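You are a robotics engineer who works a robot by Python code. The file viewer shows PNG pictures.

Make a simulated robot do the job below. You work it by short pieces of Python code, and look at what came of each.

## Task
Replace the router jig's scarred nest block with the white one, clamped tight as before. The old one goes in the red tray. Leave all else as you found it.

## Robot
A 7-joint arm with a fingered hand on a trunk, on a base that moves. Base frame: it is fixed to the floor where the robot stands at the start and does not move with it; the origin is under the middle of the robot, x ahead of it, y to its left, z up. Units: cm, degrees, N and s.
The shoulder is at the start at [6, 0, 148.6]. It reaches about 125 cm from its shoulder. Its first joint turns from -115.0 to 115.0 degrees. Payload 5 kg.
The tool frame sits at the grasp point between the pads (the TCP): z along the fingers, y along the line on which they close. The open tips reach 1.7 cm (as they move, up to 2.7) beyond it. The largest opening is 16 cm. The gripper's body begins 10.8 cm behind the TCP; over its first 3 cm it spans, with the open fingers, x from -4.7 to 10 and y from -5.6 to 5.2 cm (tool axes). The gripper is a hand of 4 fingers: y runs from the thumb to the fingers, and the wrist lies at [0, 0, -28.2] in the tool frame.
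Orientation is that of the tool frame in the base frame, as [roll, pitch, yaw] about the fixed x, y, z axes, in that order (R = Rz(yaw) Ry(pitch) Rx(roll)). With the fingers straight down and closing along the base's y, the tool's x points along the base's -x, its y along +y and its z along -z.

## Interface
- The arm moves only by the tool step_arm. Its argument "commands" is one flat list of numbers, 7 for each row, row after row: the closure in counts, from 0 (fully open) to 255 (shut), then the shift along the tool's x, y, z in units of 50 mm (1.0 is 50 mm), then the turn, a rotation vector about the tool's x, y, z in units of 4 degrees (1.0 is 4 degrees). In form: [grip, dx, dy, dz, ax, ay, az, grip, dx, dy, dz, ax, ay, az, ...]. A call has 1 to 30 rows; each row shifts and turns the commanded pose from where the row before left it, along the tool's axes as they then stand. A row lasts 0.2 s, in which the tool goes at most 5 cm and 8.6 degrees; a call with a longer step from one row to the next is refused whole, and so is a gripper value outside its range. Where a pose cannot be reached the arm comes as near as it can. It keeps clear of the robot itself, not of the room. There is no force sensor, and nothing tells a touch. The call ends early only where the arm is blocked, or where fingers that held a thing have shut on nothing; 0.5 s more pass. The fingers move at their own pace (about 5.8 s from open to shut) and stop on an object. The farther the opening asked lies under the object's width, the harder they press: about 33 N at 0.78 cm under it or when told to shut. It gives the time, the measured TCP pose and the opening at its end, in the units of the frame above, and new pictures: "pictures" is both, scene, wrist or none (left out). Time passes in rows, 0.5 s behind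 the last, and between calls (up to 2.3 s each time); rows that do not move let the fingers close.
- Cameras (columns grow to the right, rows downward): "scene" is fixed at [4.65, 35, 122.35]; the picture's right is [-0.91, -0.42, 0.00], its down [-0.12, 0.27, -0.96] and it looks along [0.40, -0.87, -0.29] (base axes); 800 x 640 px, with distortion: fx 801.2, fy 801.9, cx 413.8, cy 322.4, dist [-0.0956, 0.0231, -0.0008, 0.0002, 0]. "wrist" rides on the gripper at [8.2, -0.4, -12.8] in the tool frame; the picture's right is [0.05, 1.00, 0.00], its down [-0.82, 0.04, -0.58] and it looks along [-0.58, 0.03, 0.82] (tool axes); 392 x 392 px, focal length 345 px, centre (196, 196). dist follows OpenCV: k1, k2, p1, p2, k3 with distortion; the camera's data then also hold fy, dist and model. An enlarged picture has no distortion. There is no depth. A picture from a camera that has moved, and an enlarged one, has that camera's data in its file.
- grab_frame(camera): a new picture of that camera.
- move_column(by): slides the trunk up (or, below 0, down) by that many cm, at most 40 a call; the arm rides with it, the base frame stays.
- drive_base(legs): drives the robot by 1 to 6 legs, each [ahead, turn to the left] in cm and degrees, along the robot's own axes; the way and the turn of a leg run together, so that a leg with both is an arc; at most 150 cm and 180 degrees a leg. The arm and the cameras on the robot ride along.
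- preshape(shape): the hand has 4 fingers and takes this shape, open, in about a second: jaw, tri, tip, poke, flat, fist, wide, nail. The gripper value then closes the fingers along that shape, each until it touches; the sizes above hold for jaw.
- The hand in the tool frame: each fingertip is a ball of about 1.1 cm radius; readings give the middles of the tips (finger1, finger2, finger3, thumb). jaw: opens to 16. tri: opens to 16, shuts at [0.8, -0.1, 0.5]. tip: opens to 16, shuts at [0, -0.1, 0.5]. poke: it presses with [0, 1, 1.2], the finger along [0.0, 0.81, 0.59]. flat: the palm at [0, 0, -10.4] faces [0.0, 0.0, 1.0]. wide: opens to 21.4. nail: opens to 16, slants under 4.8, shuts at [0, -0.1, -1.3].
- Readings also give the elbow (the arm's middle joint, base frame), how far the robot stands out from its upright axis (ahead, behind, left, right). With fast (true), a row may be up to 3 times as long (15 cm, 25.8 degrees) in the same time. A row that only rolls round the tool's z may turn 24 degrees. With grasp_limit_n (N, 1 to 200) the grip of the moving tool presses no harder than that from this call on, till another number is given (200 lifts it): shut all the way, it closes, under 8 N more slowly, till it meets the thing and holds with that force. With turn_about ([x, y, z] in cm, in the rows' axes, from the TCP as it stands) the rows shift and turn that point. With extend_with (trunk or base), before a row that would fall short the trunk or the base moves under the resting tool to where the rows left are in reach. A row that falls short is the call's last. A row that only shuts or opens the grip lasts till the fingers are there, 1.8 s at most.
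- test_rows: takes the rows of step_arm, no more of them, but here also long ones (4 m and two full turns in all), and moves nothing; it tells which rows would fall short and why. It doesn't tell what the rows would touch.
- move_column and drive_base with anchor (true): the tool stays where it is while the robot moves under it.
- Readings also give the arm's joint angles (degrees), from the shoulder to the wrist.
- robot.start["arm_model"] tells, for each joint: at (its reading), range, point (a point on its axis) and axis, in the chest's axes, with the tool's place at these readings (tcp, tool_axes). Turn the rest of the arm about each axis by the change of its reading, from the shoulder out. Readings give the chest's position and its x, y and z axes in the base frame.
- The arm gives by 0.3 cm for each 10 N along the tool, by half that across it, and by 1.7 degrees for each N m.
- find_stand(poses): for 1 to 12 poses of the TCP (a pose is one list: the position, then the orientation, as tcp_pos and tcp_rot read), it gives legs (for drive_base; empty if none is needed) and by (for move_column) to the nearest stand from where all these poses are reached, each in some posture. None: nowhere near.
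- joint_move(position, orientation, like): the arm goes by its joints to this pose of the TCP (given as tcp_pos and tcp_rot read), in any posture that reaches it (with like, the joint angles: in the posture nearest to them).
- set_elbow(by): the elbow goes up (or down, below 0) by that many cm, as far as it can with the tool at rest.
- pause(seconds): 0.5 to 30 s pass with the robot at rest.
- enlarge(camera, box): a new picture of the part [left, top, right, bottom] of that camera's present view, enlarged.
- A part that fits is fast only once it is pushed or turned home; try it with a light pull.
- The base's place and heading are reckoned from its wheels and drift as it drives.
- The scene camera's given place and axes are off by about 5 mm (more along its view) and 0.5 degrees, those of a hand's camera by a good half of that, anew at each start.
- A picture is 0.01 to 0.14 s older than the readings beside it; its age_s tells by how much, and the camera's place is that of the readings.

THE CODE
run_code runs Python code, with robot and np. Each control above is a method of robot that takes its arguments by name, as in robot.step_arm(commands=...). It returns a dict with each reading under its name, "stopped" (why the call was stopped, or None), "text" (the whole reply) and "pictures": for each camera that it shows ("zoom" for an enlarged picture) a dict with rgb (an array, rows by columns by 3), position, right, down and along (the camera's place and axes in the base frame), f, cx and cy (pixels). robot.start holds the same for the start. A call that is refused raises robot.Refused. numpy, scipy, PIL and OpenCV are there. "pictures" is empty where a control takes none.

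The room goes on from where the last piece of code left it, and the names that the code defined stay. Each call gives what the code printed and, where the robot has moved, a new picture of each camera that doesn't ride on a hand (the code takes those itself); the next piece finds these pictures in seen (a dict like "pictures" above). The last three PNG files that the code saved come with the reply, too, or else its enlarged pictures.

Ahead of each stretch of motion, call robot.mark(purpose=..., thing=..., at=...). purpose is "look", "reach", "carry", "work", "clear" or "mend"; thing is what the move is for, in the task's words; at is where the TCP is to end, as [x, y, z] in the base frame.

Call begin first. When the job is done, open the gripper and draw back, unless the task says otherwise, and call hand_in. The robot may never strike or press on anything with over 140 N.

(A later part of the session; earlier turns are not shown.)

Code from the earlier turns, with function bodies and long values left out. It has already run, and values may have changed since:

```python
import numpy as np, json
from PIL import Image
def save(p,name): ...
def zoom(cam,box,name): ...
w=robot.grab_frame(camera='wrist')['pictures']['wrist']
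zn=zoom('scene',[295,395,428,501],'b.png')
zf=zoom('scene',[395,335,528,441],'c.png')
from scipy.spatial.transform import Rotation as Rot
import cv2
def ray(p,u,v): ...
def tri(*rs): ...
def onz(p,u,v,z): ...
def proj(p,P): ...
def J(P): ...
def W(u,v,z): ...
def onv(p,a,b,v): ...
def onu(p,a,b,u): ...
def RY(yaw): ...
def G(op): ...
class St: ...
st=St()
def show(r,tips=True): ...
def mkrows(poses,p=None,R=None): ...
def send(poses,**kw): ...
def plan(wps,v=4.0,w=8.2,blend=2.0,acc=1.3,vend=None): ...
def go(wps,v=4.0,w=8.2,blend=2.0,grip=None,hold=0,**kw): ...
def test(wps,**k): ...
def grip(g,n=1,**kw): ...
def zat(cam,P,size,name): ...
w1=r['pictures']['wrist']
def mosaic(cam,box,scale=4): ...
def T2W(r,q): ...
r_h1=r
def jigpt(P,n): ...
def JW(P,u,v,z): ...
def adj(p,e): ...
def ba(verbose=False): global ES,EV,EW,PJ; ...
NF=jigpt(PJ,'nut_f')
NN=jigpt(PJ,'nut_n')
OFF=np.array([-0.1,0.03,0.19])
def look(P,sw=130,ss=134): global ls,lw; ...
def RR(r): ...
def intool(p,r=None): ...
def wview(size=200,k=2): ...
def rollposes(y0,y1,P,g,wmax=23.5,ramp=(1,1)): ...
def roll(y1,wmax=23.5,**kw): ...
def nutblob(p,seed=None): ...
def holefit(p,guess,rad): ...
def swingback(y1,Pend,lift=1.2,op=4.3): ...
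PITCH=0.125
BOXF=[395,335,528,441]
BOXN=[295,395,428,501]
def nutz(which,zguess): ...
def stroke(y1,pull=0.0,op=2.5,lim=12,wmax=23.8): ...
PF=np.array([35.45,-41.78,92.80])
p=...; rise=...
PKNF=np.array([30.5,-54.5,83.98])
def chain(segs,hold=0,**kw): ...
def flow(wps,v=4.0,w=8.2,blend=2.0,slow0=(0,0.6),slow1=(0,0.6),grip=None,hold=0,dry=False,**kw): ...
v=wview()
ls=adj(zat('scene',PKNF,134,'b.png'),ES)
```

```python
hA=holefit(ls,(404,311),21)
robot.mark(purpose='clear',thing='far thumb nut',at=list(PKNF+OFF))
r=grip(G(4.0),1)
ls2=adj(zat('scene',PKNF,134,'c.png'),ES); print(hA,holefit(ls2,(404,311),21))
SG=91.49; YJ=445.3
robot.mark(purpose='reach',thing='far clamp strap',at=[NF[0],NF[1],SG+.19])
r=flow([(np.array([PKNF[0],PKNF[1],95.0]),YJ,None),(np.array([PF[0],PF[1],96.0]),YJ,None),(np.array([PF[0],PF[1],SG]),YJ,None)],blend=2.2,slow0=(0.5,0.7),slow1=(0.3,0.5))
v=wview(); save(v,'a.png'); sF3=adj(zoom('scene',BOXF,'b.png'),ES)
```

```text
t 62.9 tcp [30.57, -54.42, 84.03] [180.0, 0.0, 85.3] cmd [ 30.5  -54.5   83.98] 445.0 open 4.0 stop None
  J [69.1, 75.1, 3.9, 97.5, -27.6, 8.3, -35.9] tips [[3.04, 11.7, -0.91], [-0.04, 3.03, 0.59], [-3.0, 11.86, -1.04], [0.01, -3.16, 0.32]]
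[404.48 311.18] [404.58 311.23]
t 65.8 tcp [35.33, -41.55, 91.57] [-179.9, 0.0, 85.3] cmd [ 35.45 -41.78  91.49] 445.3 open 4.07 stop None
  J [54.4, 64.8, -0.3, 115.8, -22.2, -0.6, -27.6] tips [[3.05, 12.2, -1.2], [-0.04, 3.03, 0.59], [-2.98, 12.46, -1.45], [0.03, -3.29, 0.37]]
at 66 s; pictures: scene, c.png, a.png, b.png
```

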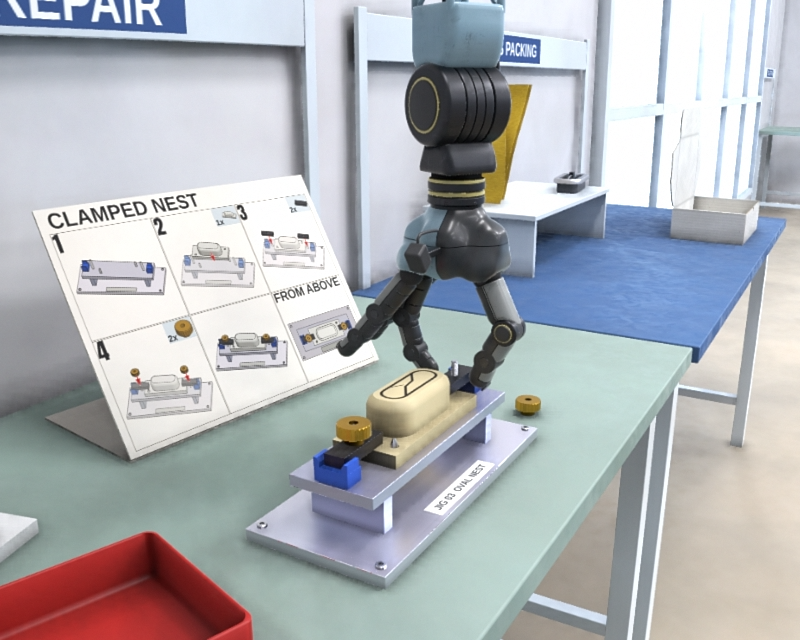

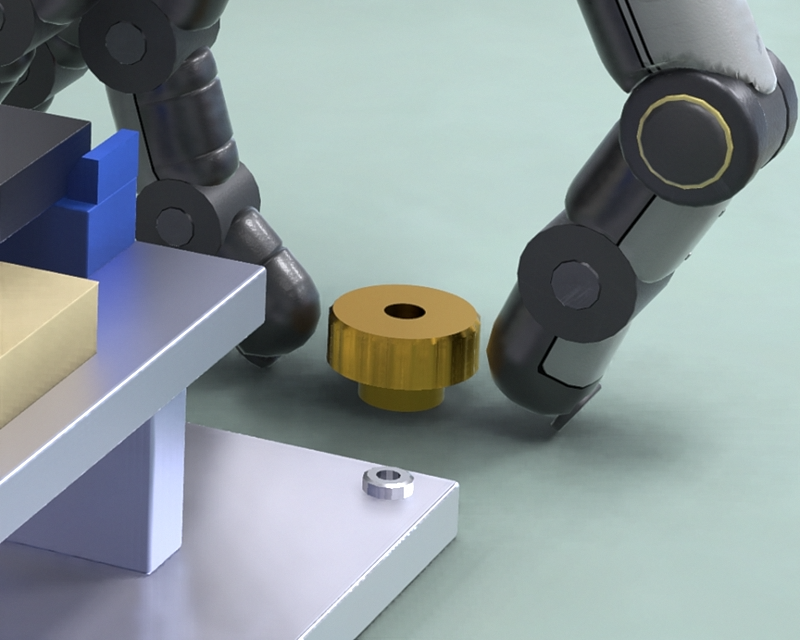

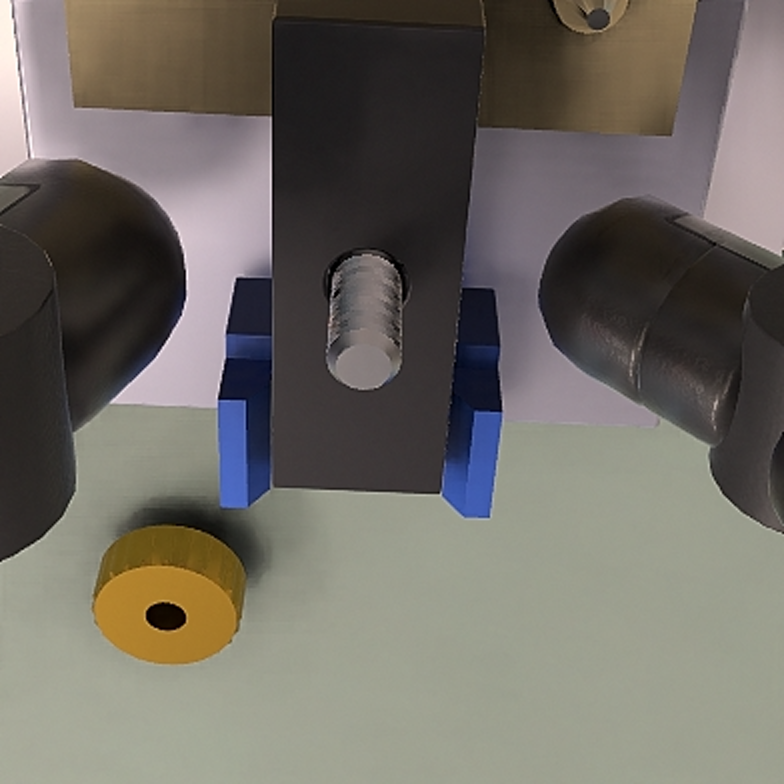

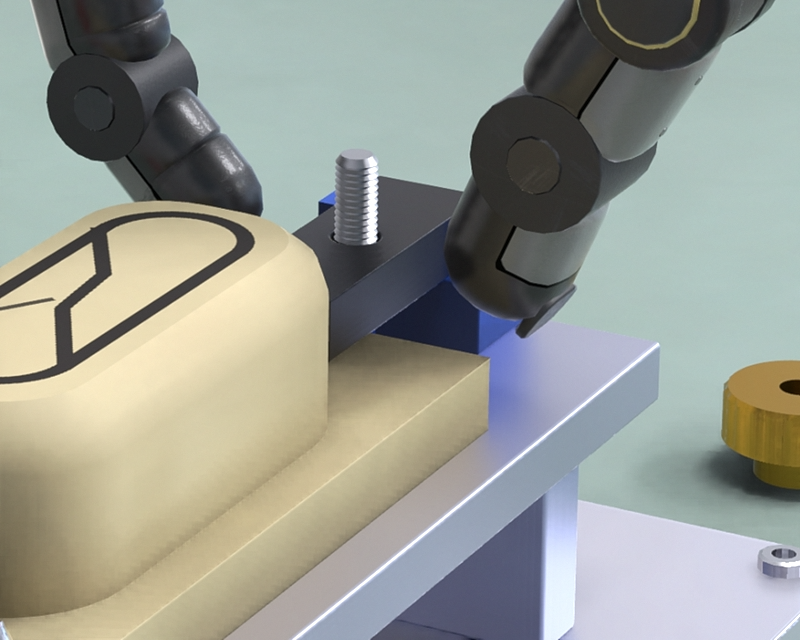

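```python
vS0=v
r=grip(G(1.6),1,grasp_limit_n=10)
vS1=wview(); save(vS1,'a.png')
PKSF=np.array([29.8,-62.0,SG-7.62])
robot.mark(purpose='carry',thing='far clamp strap to the bench',at=list(PKSF+OFF))
r=flow([(np.array([PF[0],PF[1],SG+3.4]),YJ,None)],v=0.7,slow0=(0.3,0.3),slow1=(0,0.6))
vS2=wview(); save(vS2,'b.png'); sF4=adj(zoom('scene',[395,315,528,421],'c.png'),ES)
```

```text
t 67.5 tcp [35.34, -41.56, 91.57] [-179.9, 0.0, 85.3] cmd [ 35.45 -41.78  91.49] 445.3 open 1.96 stop None
  J [54.4, 64.8, -0.3, 115.8, -22.2, -0.6, -27.6] tips [[2.97, 11.15, -0.37], [-0.03, 1.84, 0.49], [-3.01, 11.17, -0.42], [0.02, -2.12, 0.37]]
t 69.1 tcp [35.48, -41.46, 94.8] [180.0, 0.1, 85.3] cmd [ 35.45 -41.78  94.89] 445.3 open 1.56 stop None
  J [55.0, 60.9, 0.4, 118.1, -22.3, 1.1, -27.7] tips [[3.09, 12.41, -1.43], [0.09, 1.91, 0.72], [-3.03, 12.28, -1.27], [-0.04, -1.9, 0.4]]
at 69 s; pictures: scene, a.png, b.png, c.png
```

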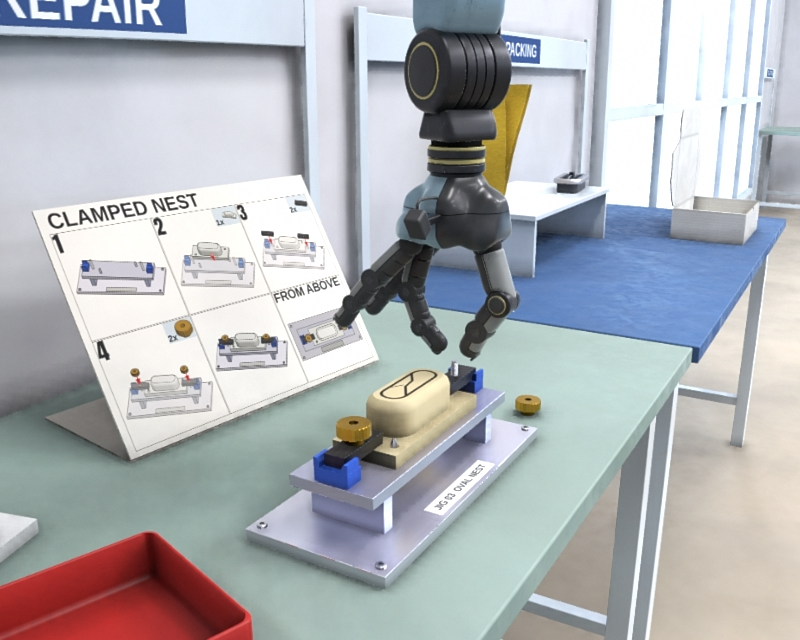

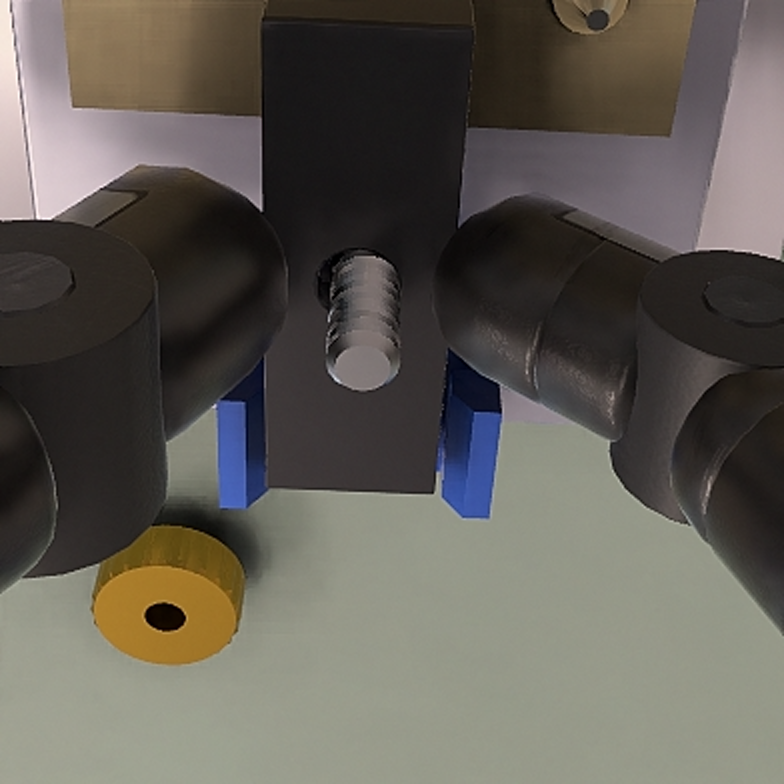

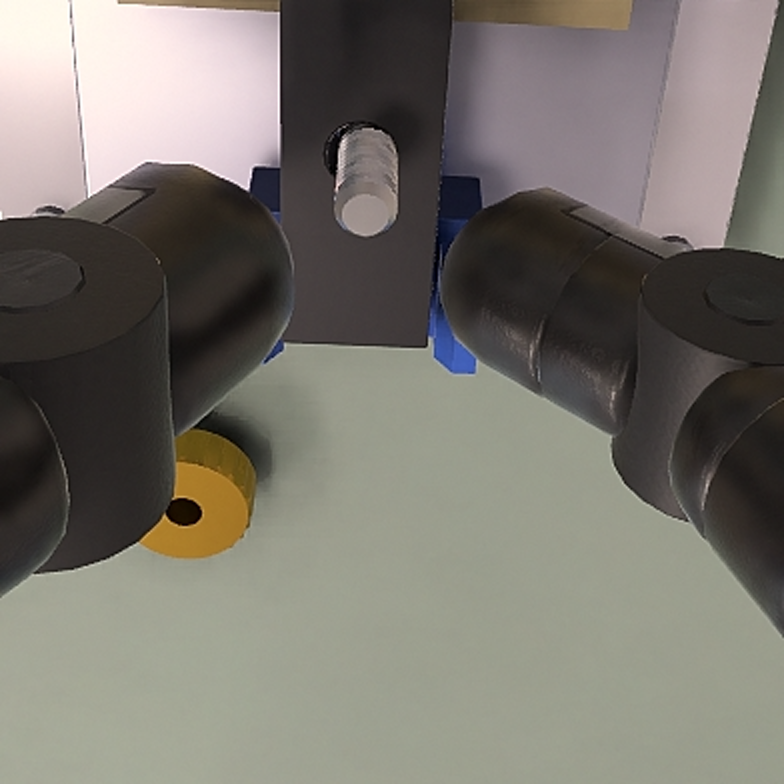

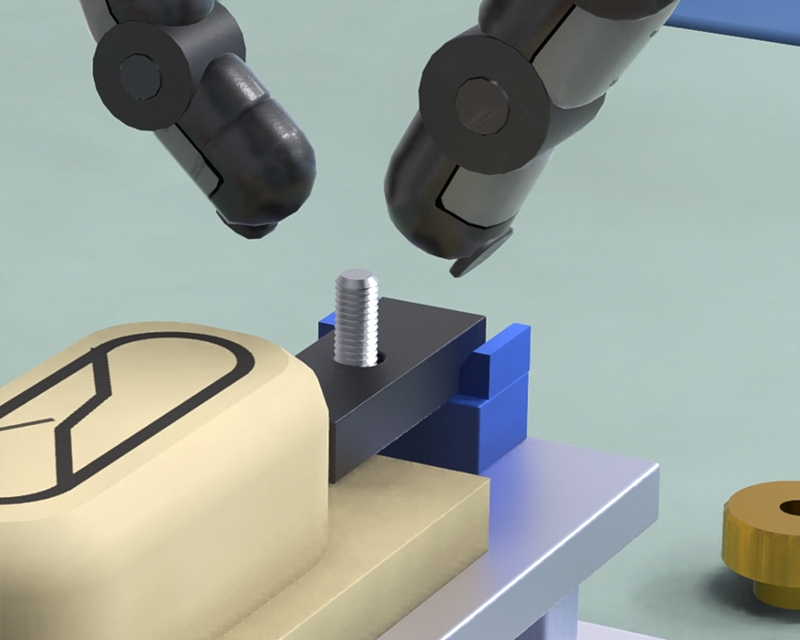

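```python
def onplane(p,u,v,P0_,n):
    o,d=ray(p,u,v); return o+d*((P0_-o)@n)/(d@n)
Uv=np.array([np.cos(np.radians(85.3)),np.sin(np.radians(85.3)),0]); Vv=np.array([Uv[1],-Uv[0],0])
nt=onz(ls2,404.5,311.2,84.13); print('nut top',nt)
for n,uv in [('hub bottom',(401.5,394.5)),('thumb nail',(553,430)),('thumb inner',(487,352)),('thumb bottom',(541,414)),('finger nail',(262,366)),('finger inner',(320,308)),('finger bottom',(270,357))]:
    X=onplane(ls2,*uv,nt,Uv)-nt; print(n,round(X@Vv,2),round(X[2],2))
for n,uv in [('stud top',(357,276)),('strap top',(357,357)),('thumb nail',(455,274)),('thumb inner',(385,187)),('thumb bottom',(448,258)),('finger nail',(262,237)),('finger inner',(316,170)),('finger bottom',(260,224))]:
    X=onplane(sF4,*uv,NF+(0 if n[0]=='s' else 0.2)*Uv,Uv); print(n,round((X-NF)@Vv,2),round(X[2],2))
im=np.asarray(sF4['rgb']).astype('uint8')[60:380,160:560]; Image.fromarray(cv2.resize(im,None,fx=2.5,fy=2.5,interpolation=cv2.INTER_CUBIC)).save('a.png')
print(st.last['text'])
```

```text
nut top [ 30.47 -54.34  84.13]
hub bottom -0.02 -1.9
thumb nail -3.4 -1.97
thumb inner -1.87 -0.54
thumb bottom -3.12 -1.67
finger nail 3.19 -1.93
finger inner 1.91 -0.32
finger bottom 3.01 -1.68
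stud top -0.0 92.59
strap top -0.03 91.0
thumb nail -2.09 93.06
thumb inner -0.64 94.49
thumb bottom -1.94 93.34
finger nail 1.88 93.08
finger inner 0.78 94.58
finger bottom 1.93 93.33
t: 69.1
tcp_pos: [35.48, -41.46, 94.8]
tcp_rot: [180.0, 0.1, 85.3]
opening: 1.56
shape: tip
fingertips: [[3.09, 12.41, -1.43], [0.09, 1.91, 0.72], [-3.03, 12.28, -1.27], [-0.04, -1.9, 0.4]]
joint angles: [55.0, 60.9, 0.4, 118.1, -22.3, 1.1, -27.7]
elbow: [32.27, -37.3, 169.07]
joints allow a turn about the tool's z of: [300.0, -200.0]
trunk travel left (down, up): [-84.1, 14.9]
robot x, y, heading: [0.42, -0.0, -0.0]
stands out: [49.6, 31.0, 35.0, 48.8]
chest position: [0.06, -0.01, 148.65]
chest axes: [[1.0, 0.0, 0.0], [0.0, 1.0, 0.0], [0.0, 0.0, 1.0]]
at 69 s; pictures: a.png
```

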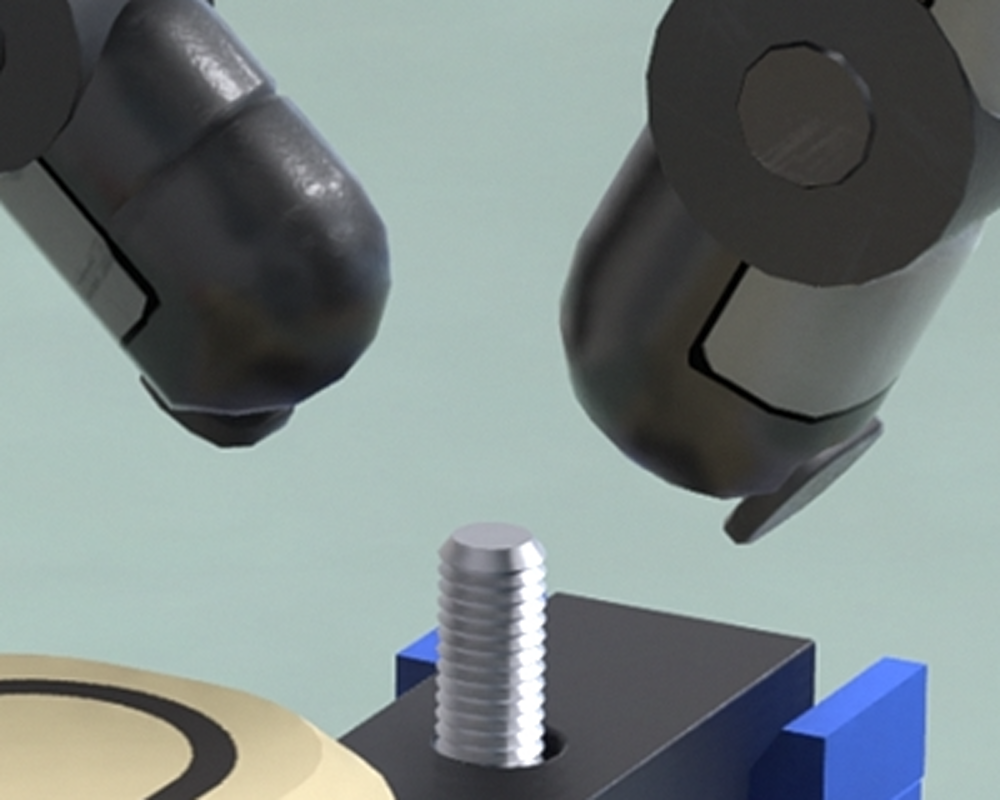

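```python
cts=[intool(p_,r_) for p_,r_ in [(adj(w,EW),robot.start),(adj(w1,EW),r_h1),(vS2,st.last)]]
for c in cts: print(c['position'],c['right'].round(4),c['along'].round(4))
Bm=Rot.from_matrix([np.stack([c['right'],c['down'],c['along']],1) for c in cts]).mean().as_matrix()
CT=dict(position=np.array([8.2,-0.4,-12.8])+Bm@EW[:3],right=Bm[:,0],down=Bm[:,1],along=Bm[:,2])
def tc(p): q=dict(p); q.update(CT); return q
e=onz(tc(vS2),363,294,0.03); print('axis',e); CT['position']=CT['position']-[e[0],e[1],0]
print(CT)
print('stud at grip',onz(tc(vS1),362,367,91.57-92.59),'hole',onz(tc(vS1),358,285,0.57),'now',onz(tc(vS2),365,213,94.85-92.59))
robot.mark(purpose='mend',thing='far clamp strap: grip anew',at=[NF[0],NF[1],91.55])
PS=np.array([PF[0]+0.06,PF[1]-0.15,SG-0.06])
r=flow([(PS,YJ,None)],v=0.9,slow0=(0.6,0.4),slow1=(0.2,0.5),grip=G(3.2))
vS0=wview(); save(vS0,'a.png')
r=grip(255,1,grasp_limit_n=15)
vS1=wview(); save(vS1,'b.png'); sF4=adj(zoom('scene',[395,315,528,421],'c.png'),ES)
```

```text
[  8.29  -0.17 -12.8 ] [0.06 1.   0.  ] [-0.58  0.03  0.82]
[  8.26  -0.2  -12.67] [0.05 1.   0.  ] [-0.58  0.03  0.82]
[  8.09  -0.06 -12.86] [0.05 1.   0.  ] [-0.58  0.03  0.82]
axis [-0.06  0.06  0.03]
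{'position': array([  8.35,  -0.09, -12.83]), 'right': array([0.05, 1.  , 0.  ]), 'down': array([-0.81,  0.05, -0.58]), 'along': array([-0.58,  0.03,  0.82])}
stud at grip [-0.26  0.02 -1.02] hole [-0.23 -0.06  0.57] now [-0.22 -0.01  2.26]
t 70.6 tcp [35.38, -41.87, 91.39] [-179.9, 0.0, 85.3] cmd [ 35.51 -41.93  91.43] 445.3 open 3.08 stop None
  J [54.6, 64.9, -0.1, 115.3, -22.3, -0.2, -27.6] tips [[2.9, 12.34, -1.61], [-0.05, 2.59, 0.64], [-3.03, 12.55, -1.41], [-0.01, -2.88, 0.39]]
t 72.1 tcp [35.38, -41.89, 91.4] [-179.9, 0.0, 85.3] cmd [ 35.51 -41.93  91.43] 445.3 open 1.79 stop None
  J [54.6, 64.9, -0.2, 115.3, -22.3, -0.2, -27.6] tips [[3.03, 11.25, -0.48], [0.0, 1.73, 0.58], [-3.0, 11.25, -0.52], [0.08, -2.17, 0.31]]
at 72 s; pictures: scene, a.png, b.png, c.png
```

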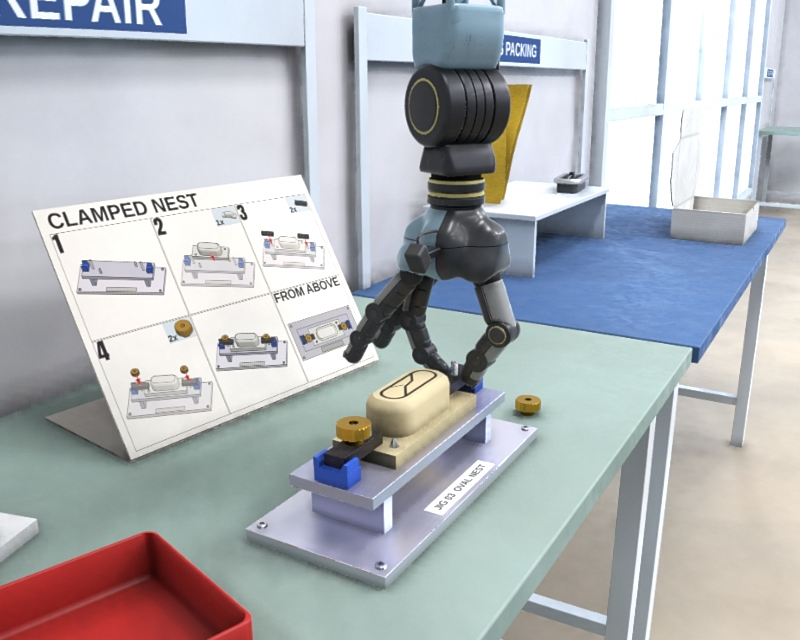

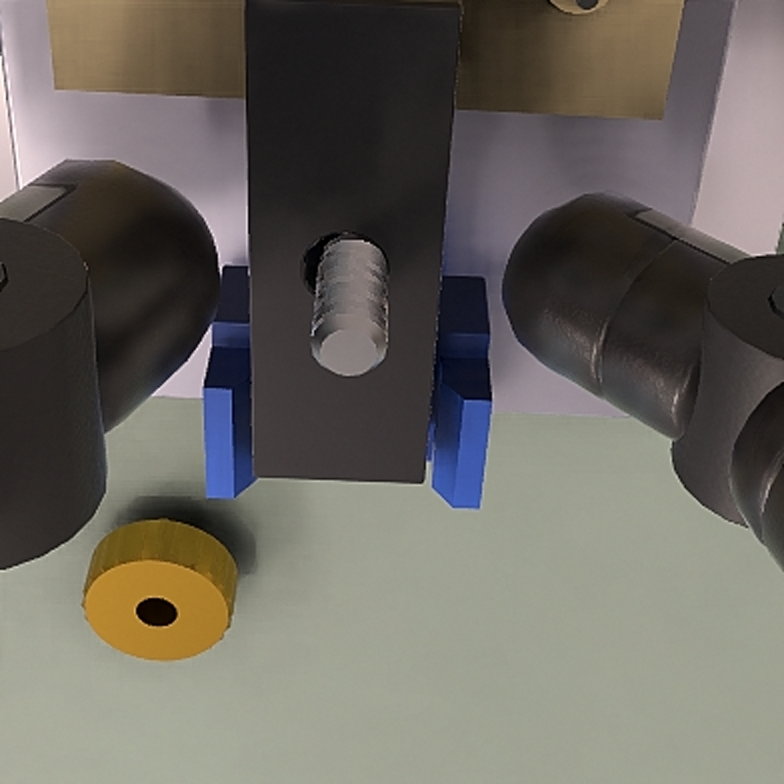

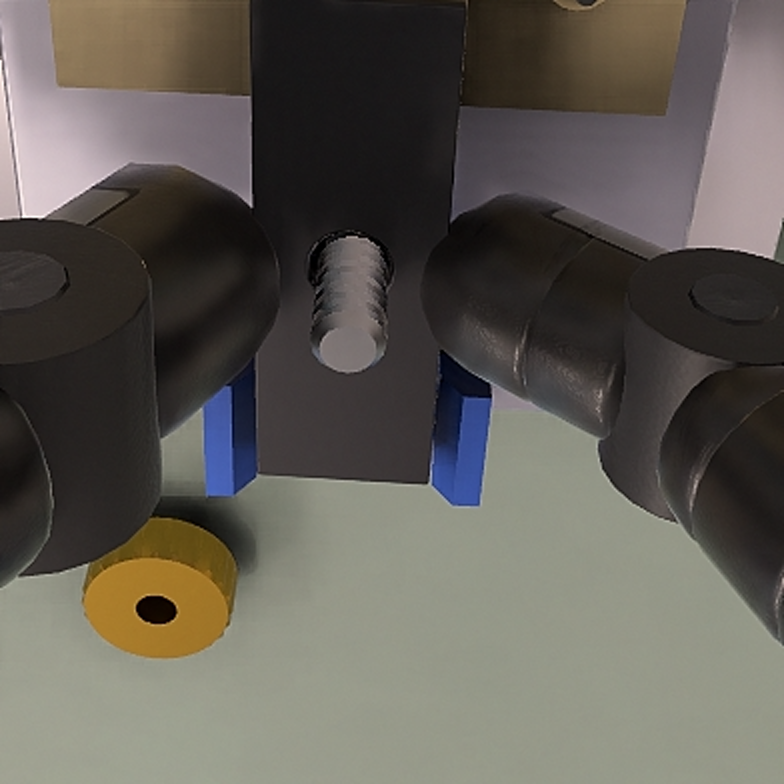

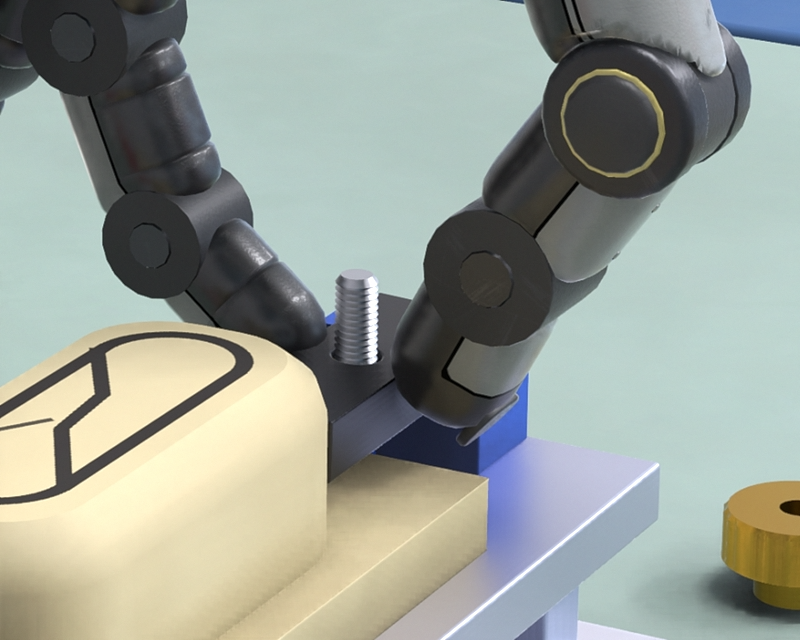

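```python
robot.mark(purpose='carry',thing='far clamp strap to the bench',at=list(PKSF+OFF))
r=flow([(PS+[0,0,1.0],YJ,None)],v=0.4,slow0=(0.3,0.2),slow1=(0,0.4))
vS2=wview(); save(vS2,'b.png'); sF5=adj(zoom('scene',[395,315,528,421],'c.png'),ES)
```

```text
t 73.4 tcp [35.52, -41.8, 92.31] [179.9, 0.1, 85.4] cmd [ 35.51 -41.93  92.43] 445.3 open 1.08 stop None
  J [54.8, 63.9, 0.0, 116.0, -22.4, -0.1, -27.7] tips [[2.99, 9.69, 0.45], [-0.01, 1.12, 0.57], [-3.0, 9.68, 0.27], [-0.03, -1.59, 0.24]]
at 73 s; pictures: scene, b.png, c.png
```

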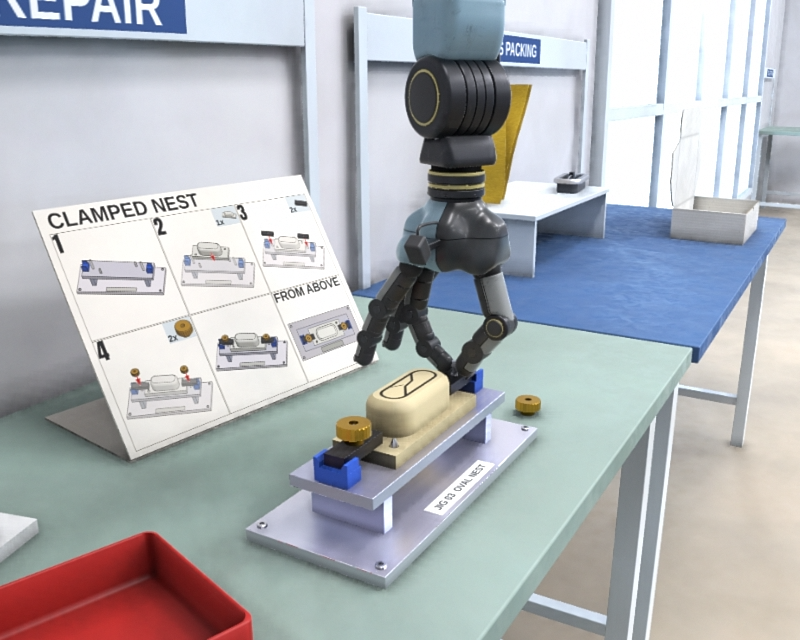

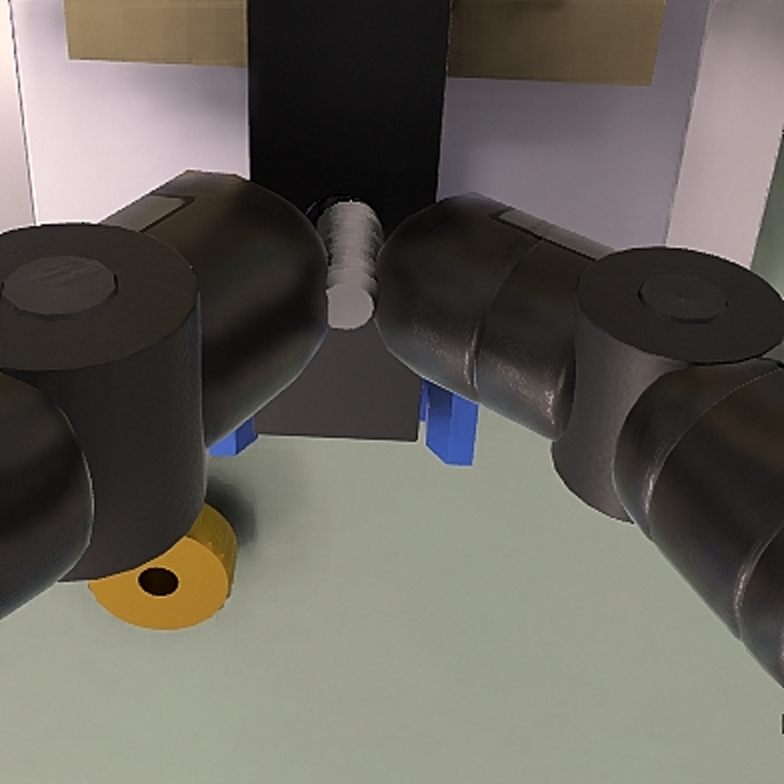

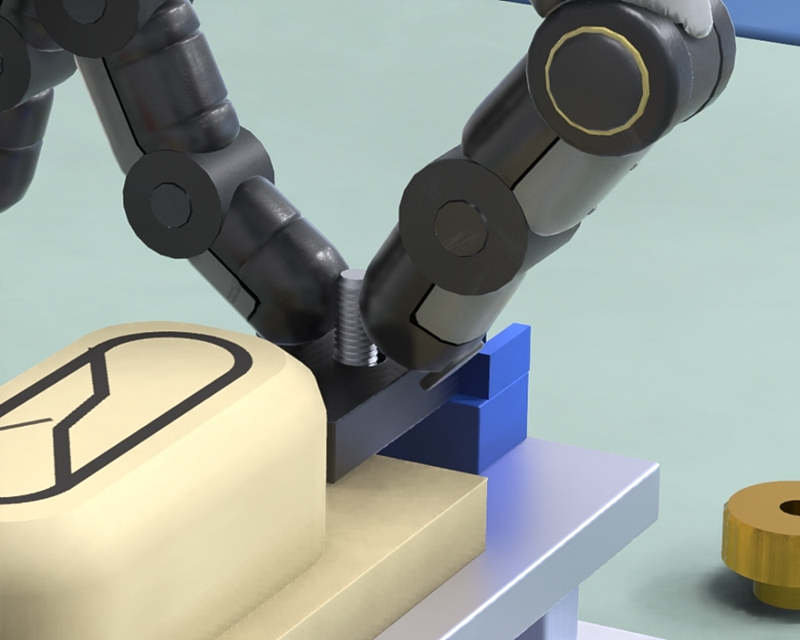

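```python
print('strap ends',[onz(tc(vS1),u_,v_,0.45) for u_,v_ in [(466,6),(258,474),(429,483),(350,267)]])
st.tilt=0.
def RT(yaw,tilt): return RY(yaw)*Rot.from_euler('y',tilt,degrees=True)
def flow(wps,v=4.0,w=8.0,blend=2.0,slow0=(0,0.6),slow1=(0,0.6),grip=None,hold=0,dry=False,pre=None,**kw):
    """wps: (pos,yaw,tilt). One rounded path; slow0/slow1=(length,cm per row) at its start/end"""
    pts=[np.array([*st.p,st.yaw,st.tilt])]+[np.array([*P,y,t or 0.],float) for P,y,t in wps]
    dense=[pts[0]]
    for i in range(1,len(pts)):
        a,b=dense[-1],pts[i]
        if i<len(pts)-1:
            c=pts[i+1]; l1=np.linalg.norm((b-pts[i-1])[:3]); l2=np.linalg.norm((c-b)[:3]); bl=blend[i-1] if hasattr(blend,'__len__') else blend
            b1=b+(pts[i-1]-b)*min(0.5,bl/max(l1,1e-6)); b2=b+(c-b)*min(0.5,bl/max(l2,1e-6))
            dense+=[a+(b1-a)*t for t in np.linspace(0,1,300)[1:]]
            dense+=[(1-t)**2*b1+2*t*(1-t)*b+t*t*b2 for t in np.linspace(0,1,60)[1:]]
        else: dense+=[a+(b-a)*t for t in np.linspace(0,1,300)[1:]]
    D=np.array(dense); dd=np.diff(D,axis=0)
    ds=np.maximum(np.linalg.norm(dd[:,:3],axis=1),np.hypot(dd[:,3],dd[:,4])*v/w)+1e-9; s=np.cumsum(ds); L=s[-1]; a=0.9
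    vv=np.minimum(v,np.minimum(np.sqrt(slow0[1]**2+2*a*np.maximum(0,s-slow0[0])),np.sqrt(slow1[1]**2+2*a*np.maximum(0,L-s-slow1[0]))))
    t=np.r_[0,np.cumsum(ds/vv)]; n=int(np.ceil(t[-1])); tt=np.linspace(0,t[-1],n+1)[1:]
    X=np.stack([np.interp(tt,t,D[:,j]) for j in range(5)],1); g=st.g if grip is None else grip
    ps=[(x[:3],RT(x[3],x[4]),g) for x in X]; ps+=[ps[-1]]*hold
    if pre is not None:
        ps=[(st.p.copy(),st.R,pre)]+[(a_,b_,pre if grip is None else grip) for a_,b_,_ in ps]
    if dry:
        step=int(np.ceil(len(ps)/29)); print(robot.test_rows(commands=sum(mkrows(ps[::-1][::step][::-1]),[]))['text']); return
    st.yaw,st.tilt=pts[-1][3],pts[-1][4]; r=send(ps,**kw); show(r); return r
TL=-14.8
PS=np.array([35.44,-41.90,89.83+0.68+0.435])+0.115*Uv
robot.mark(purpose='mend',thing='far clamp strap: grip deeper',at=list(PS))
r=flow([(PS,YJ,TL)],v=2,w=5,slow0=(0,0.8),slow1=(0,0.6),pre=G(3.3))
vS0=wview(240); save(vS0,'a.png'); sF4=adj(zoom('scene',[395,315,528,421],'c.png'),ES)
def camW(p,P=None,R=None):
    P=st.last['tcp_pos'] if P is None else P; R=st.R if R is None else R; q=dict(p)
    q['position']=np.array(P)+R.apply(CT['position'])
    for k in('right','down','along'): q[k]=R.apply(CT[k])
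    return q
print(proj(camW(vS0,[NF[0]+.01,NF[1]+.115,PS[2]]),[[NF[0],NF[1],92.59],[NF[0],NF[1],91.0]]))
```

```text
strap ends [array([3.28, 0.91, 0.45]), array([-3.11, -1.23,  0.45]), array([-3.14,  0.98,  0.45]), array([ 0.09, -0.16,  0.45])]
t 75.9 tcp [35.24, -41.73, 90.94] [179.9, 14.8, 85.3] cmd [ 35.45 -41.79  90.95] 445.3 open 3.38 stop None
  J [32.6, 68.8, -16.4, 121.1, -10.2, -17.6, -22.9] tips [[2.89, 12.45, -1.53], [-0.07, 2.78, 0.67], [-3.02, 12.51, -1.5], [0.02, -2.89, 0.42]]
[[363.52 413.54]
 [367.33 320.21]]
at 76 s; pictures: scene, a.png, c.png
```

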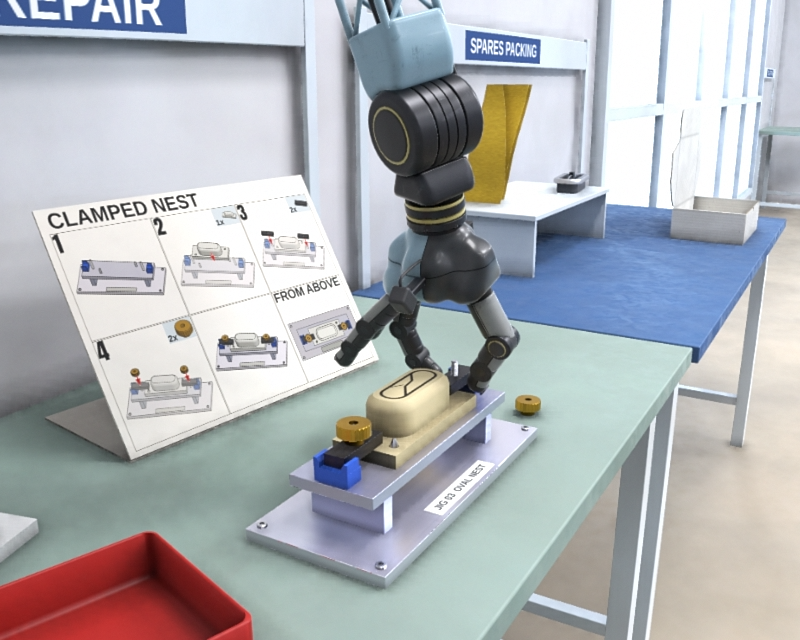

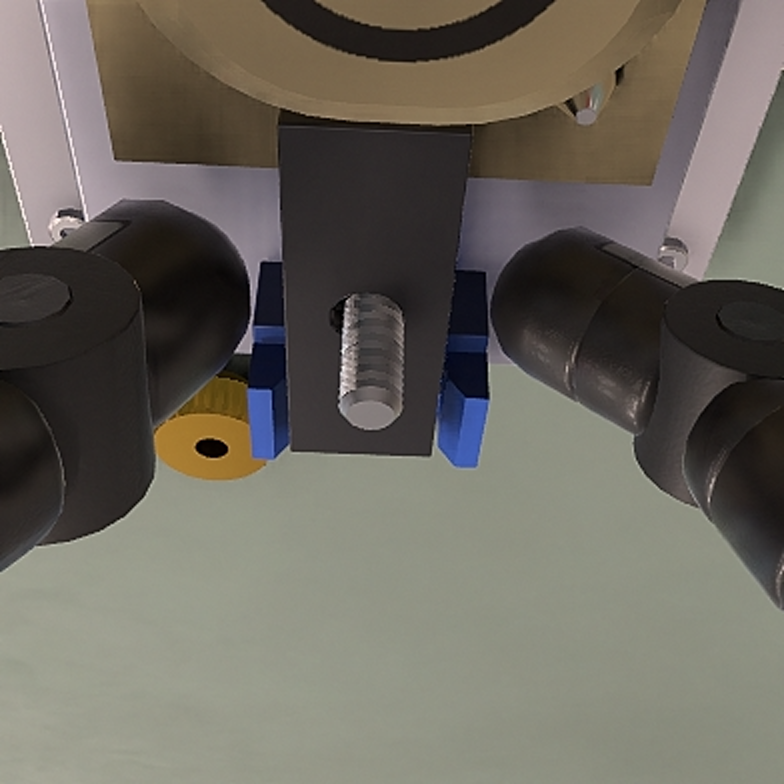

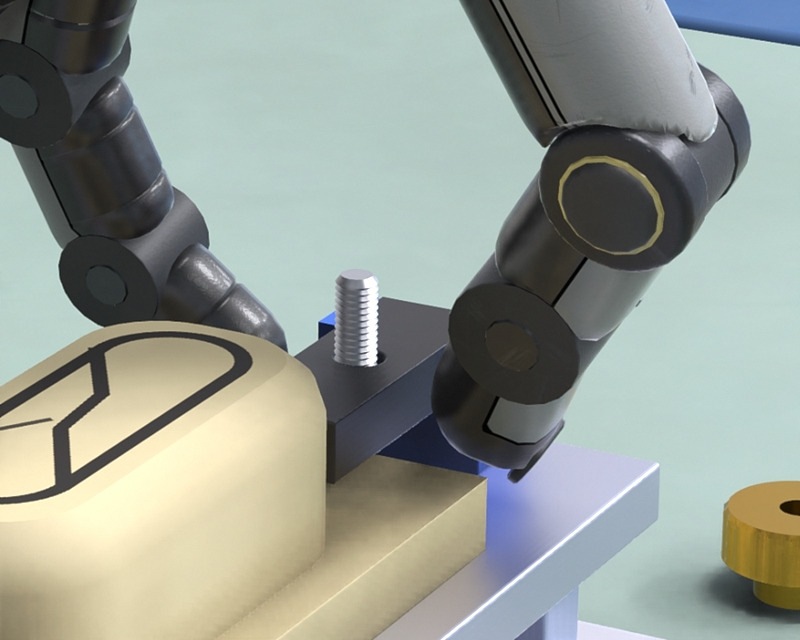

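```python
r=grip(G(1.3),1,grasp_limit_n=12)
vS1=wview(240); save(vS1,'a.png')
robot.mark(purpose='carry',thing='far clamp strap to the base plate edge',at=list(JW(PJ,-18.6,2,84.1)))
r=flow([(PS+[0.05,0.05,3.4],YJ,TL)],v=0.6,slow0=(0.3,0.25),slow1=(0,0.6))
vS2=wview(240); save(vS2,'b.png'); sF5=adj(zoom('scene',[395,315,528,421],'c.png'),ES)
```

```text
t 77.4 tcp [35.33, -41.62, 90.88] [180.0, 14.8, 85.3] cmd [ 35.45 -41.79  90.95] 445.3 open 1.93 stop None
  J [32.5, 68.8, -16.5, 121.0, -10.2, -17.4, -22.8] tips [[3.01, 10.94, -0.31], [-0.02, 1.78, 0.57], [-3.0, 11.2, -0.4], [0.03, -2.24, 0.46]]
t 79.2 tcp [35.48, -41.61, 94.3] [180.0, 14.8, 85.3] cmd [ 35.5  -41.74  94.35] 445.3 open 1.9 stop None
  J [32.2, 64.6, -16.8, 123.5, -10.9, -15.8, -23.0] tips [[3.1, 9.53, 0.44], [-0.02, 1.78, 0.57], [-2.97, 9.62, 0.37], [0.03, -2.24, 0.46]]
at 79 s; pictures: scene, a.png, b.png, c.png
```

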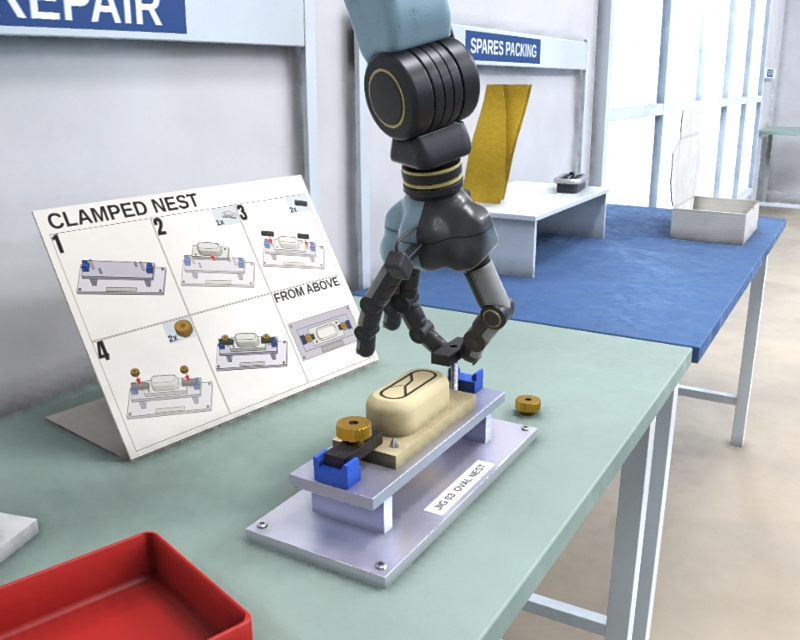

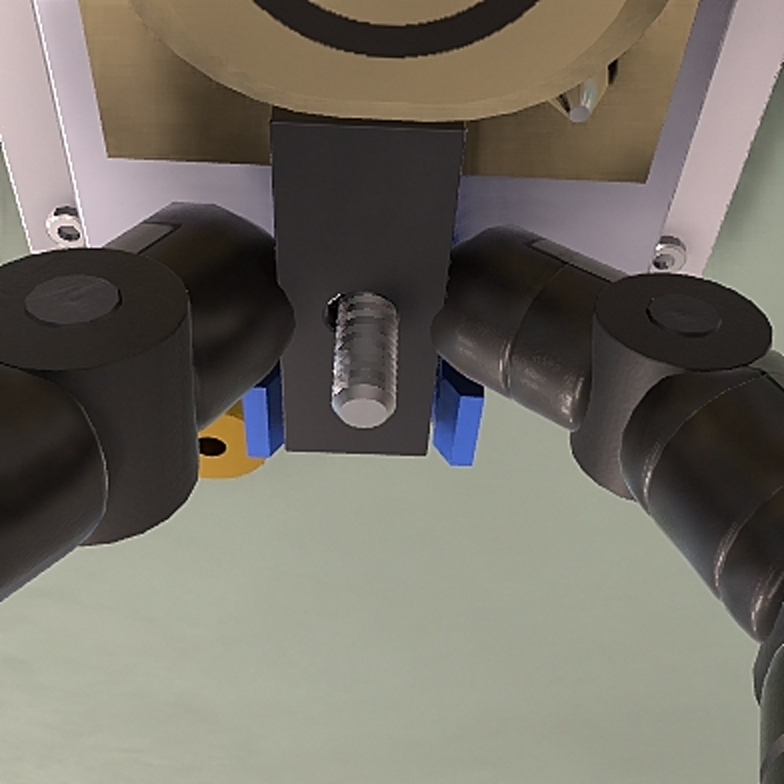

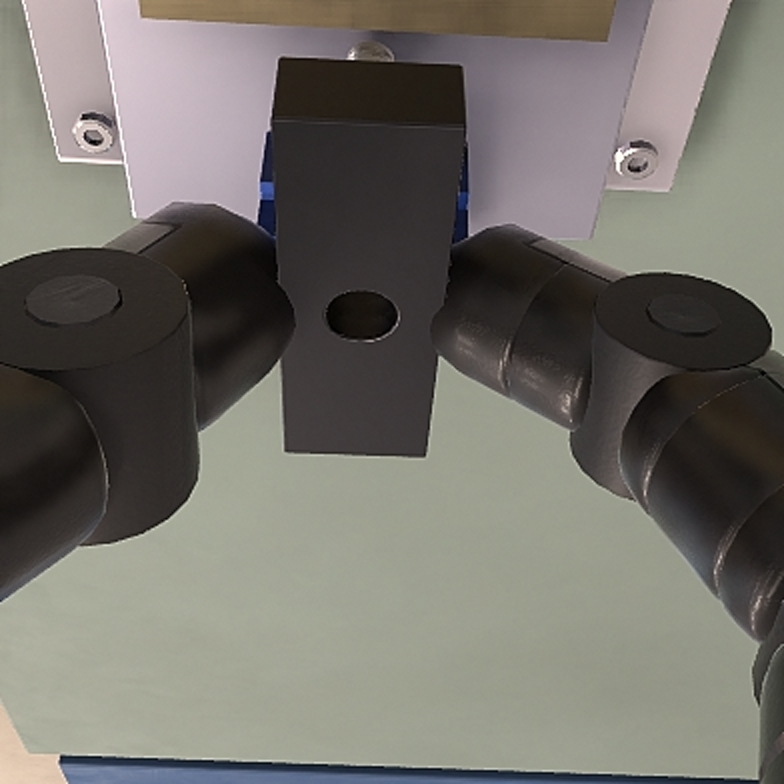

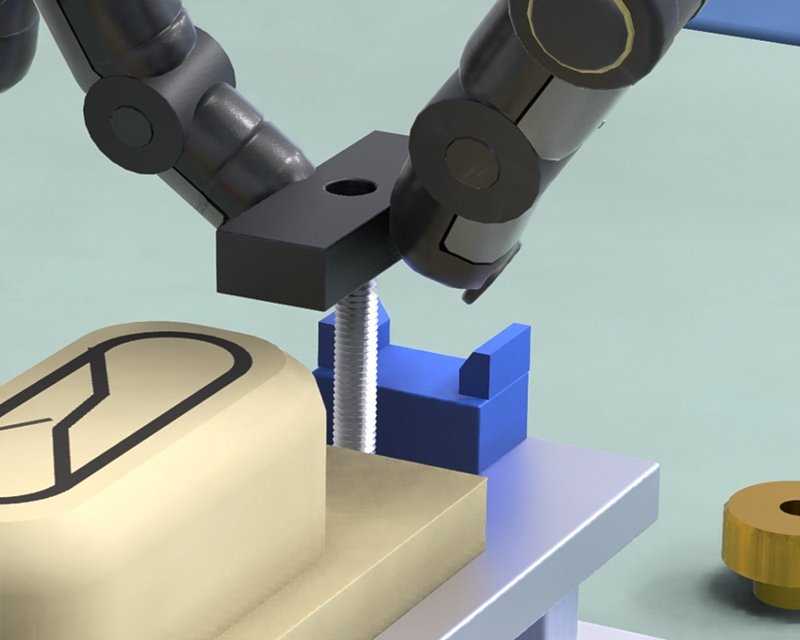

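```python
PKSF=JW(PJ,-18.68,2.0,83.99); print(PKSF)
PS_F=PS.copy()
r=flow([(st.p+[0,0,1.3],YJ,TL),(JW(PJ,-18.9,2.0,94.8),YJ,-3),(JW(PJ,-18.68,2.0,86),YJ,0),(PKSF,YJ,0)],v=3,blend=[1.0,2.0,1.0],slow0=(0,0.6),slow1=(0.6,0.3))
vS3=wview(240); save(vS3,'b.png'); ls=adj(zat('scene',PKSF,134,'c.png'),ES)
```

```text
[ 36.71 -50.57  83.99]
t 81.9 tcp [36.84, -50.45, 84.05] [179.7, 0.0, 85.4] cmd [ 36.71 -50.57  83.99] 445.3 open 1.89 stop None
  J [61.7, 74.8, 3.5, 98.5, -25.1, 7.2, -31.3] tips [[3.1, 9.53, 0.44], [-0.02, 1.78, 0.57], [-2.97, 9.62, 0.37], [0.03, -2.24, 0.46]]
at 82 s; pictures: scene, b.png, c.png
```

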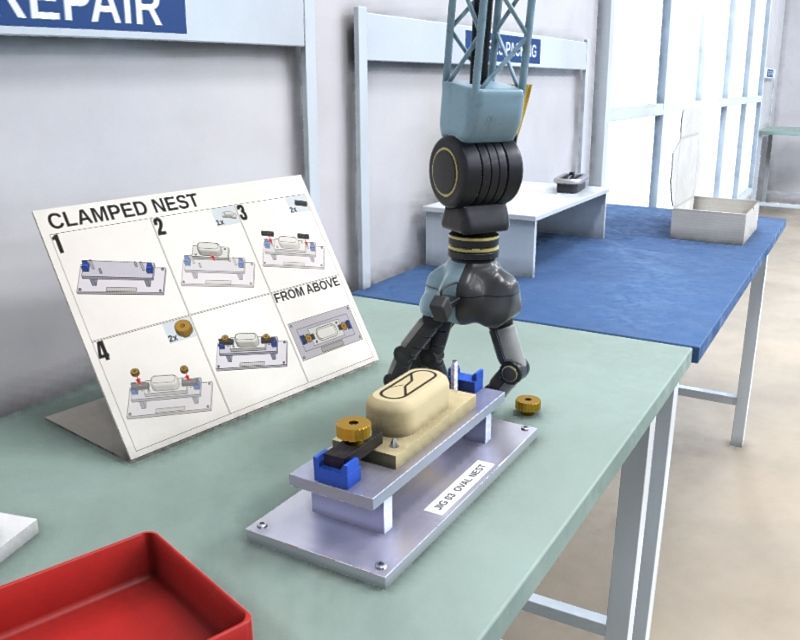

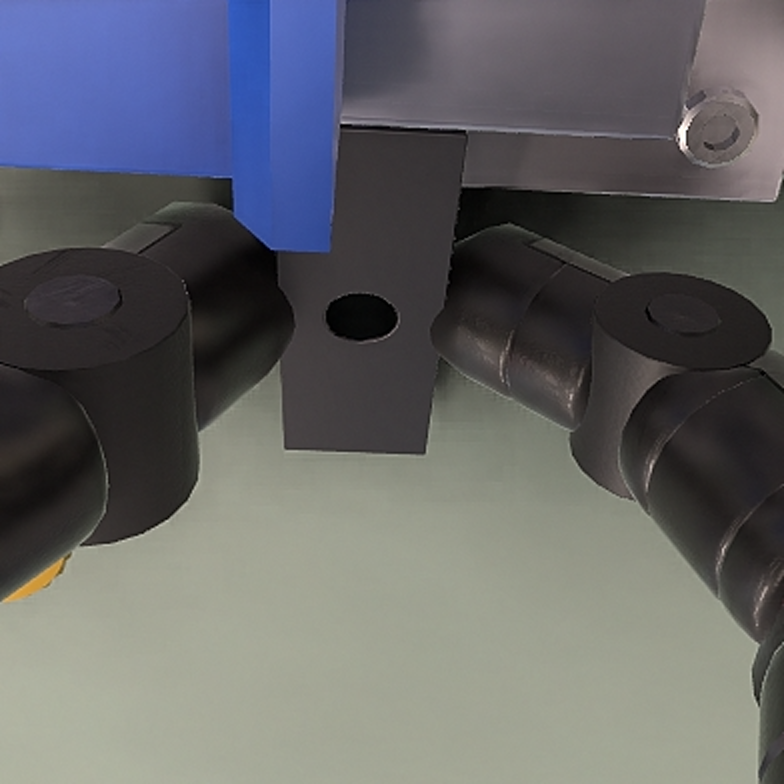

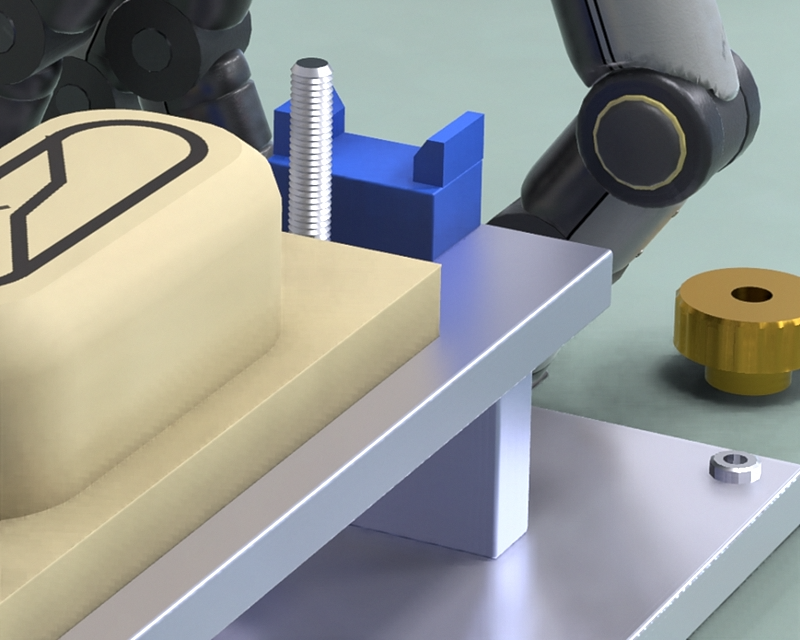

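```python
robot.mark(purpose='clear',thing='far clamp strap',at=list(PKSF))
r=grip(G(4.0),1)
vSF=wview(240); save(vSF,'a.png')
PN=np.array([NN[0]+0.02,NN[1]-0.08,92.9])
ps=[(PKSF+[0,0,14],RY(445),0),(PN+[0,0,5],RY(410),0),(PN,RY(406),0)]+[(PN,RY(y),0) for y in np.linspace(406,664,13)[1:]]
print(robot.test_rows(commands=sum(mkrows(ps),[]))['text'])
print(r['text'])
```

```text
t 83.4 tcp [36.85, -50.47, 84.03] [179.7, 0.0, 85.4] cmd [ 36.71 -50.57  83.99] 445.3 open 3.88 stop None
  J [61.7, 74.8, 3.5, 98.4, -25.1, 7.3, -31.3] tips [[2.99, 12.26, -1.36], [-0.03, 2.97, 0.74], [-2.95, 12.27, -1.3], [-0.04, -3.29, 0.39]]
every row is in reach
fingertips at the last pose, as now bent (base frame): [[28.6, -31.2, 94.3], [34.6, -23.5, 92.3], [25.2, -26.2, 94.2], [39.8, -20.0, 92.6]]
t: 83.4
tcp_pos: [36.85, -50.47, 84.03]
tcp_rot: [179.7, 0.0, 85.4]
opening: 3.88
shape: tip
fingertips: [[2.99, 12.26, -1.36], [-0.03, 2.97, 0.74], [-2.95, 12.27, -1.3], [-0.04, -3.29, 0.39]]
joint angles: [61.7, 74.8, 3.5, 98.4, -25.1, 7.3, -31.3]
elbow: [29.51, -43.17, 157.59]
joints allow a turn about the tool's z of: [290.0, -180.0]
trunk travel left (down, up): [-84.1, 14.9]
robot x, y, heading: [0.42, -0.0, -0.0]
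stands out: [50.9, 31.0, 35.0, 56.7]
chest position: [0.07, -0.03, 148.65]
chest axes: [[1.0, 0.0, -0.0001], [0.0, 1.0, 0.0002], [0.0001, -0.0002, 1.0]]
at 83 s; pictures: scene, a.png
```

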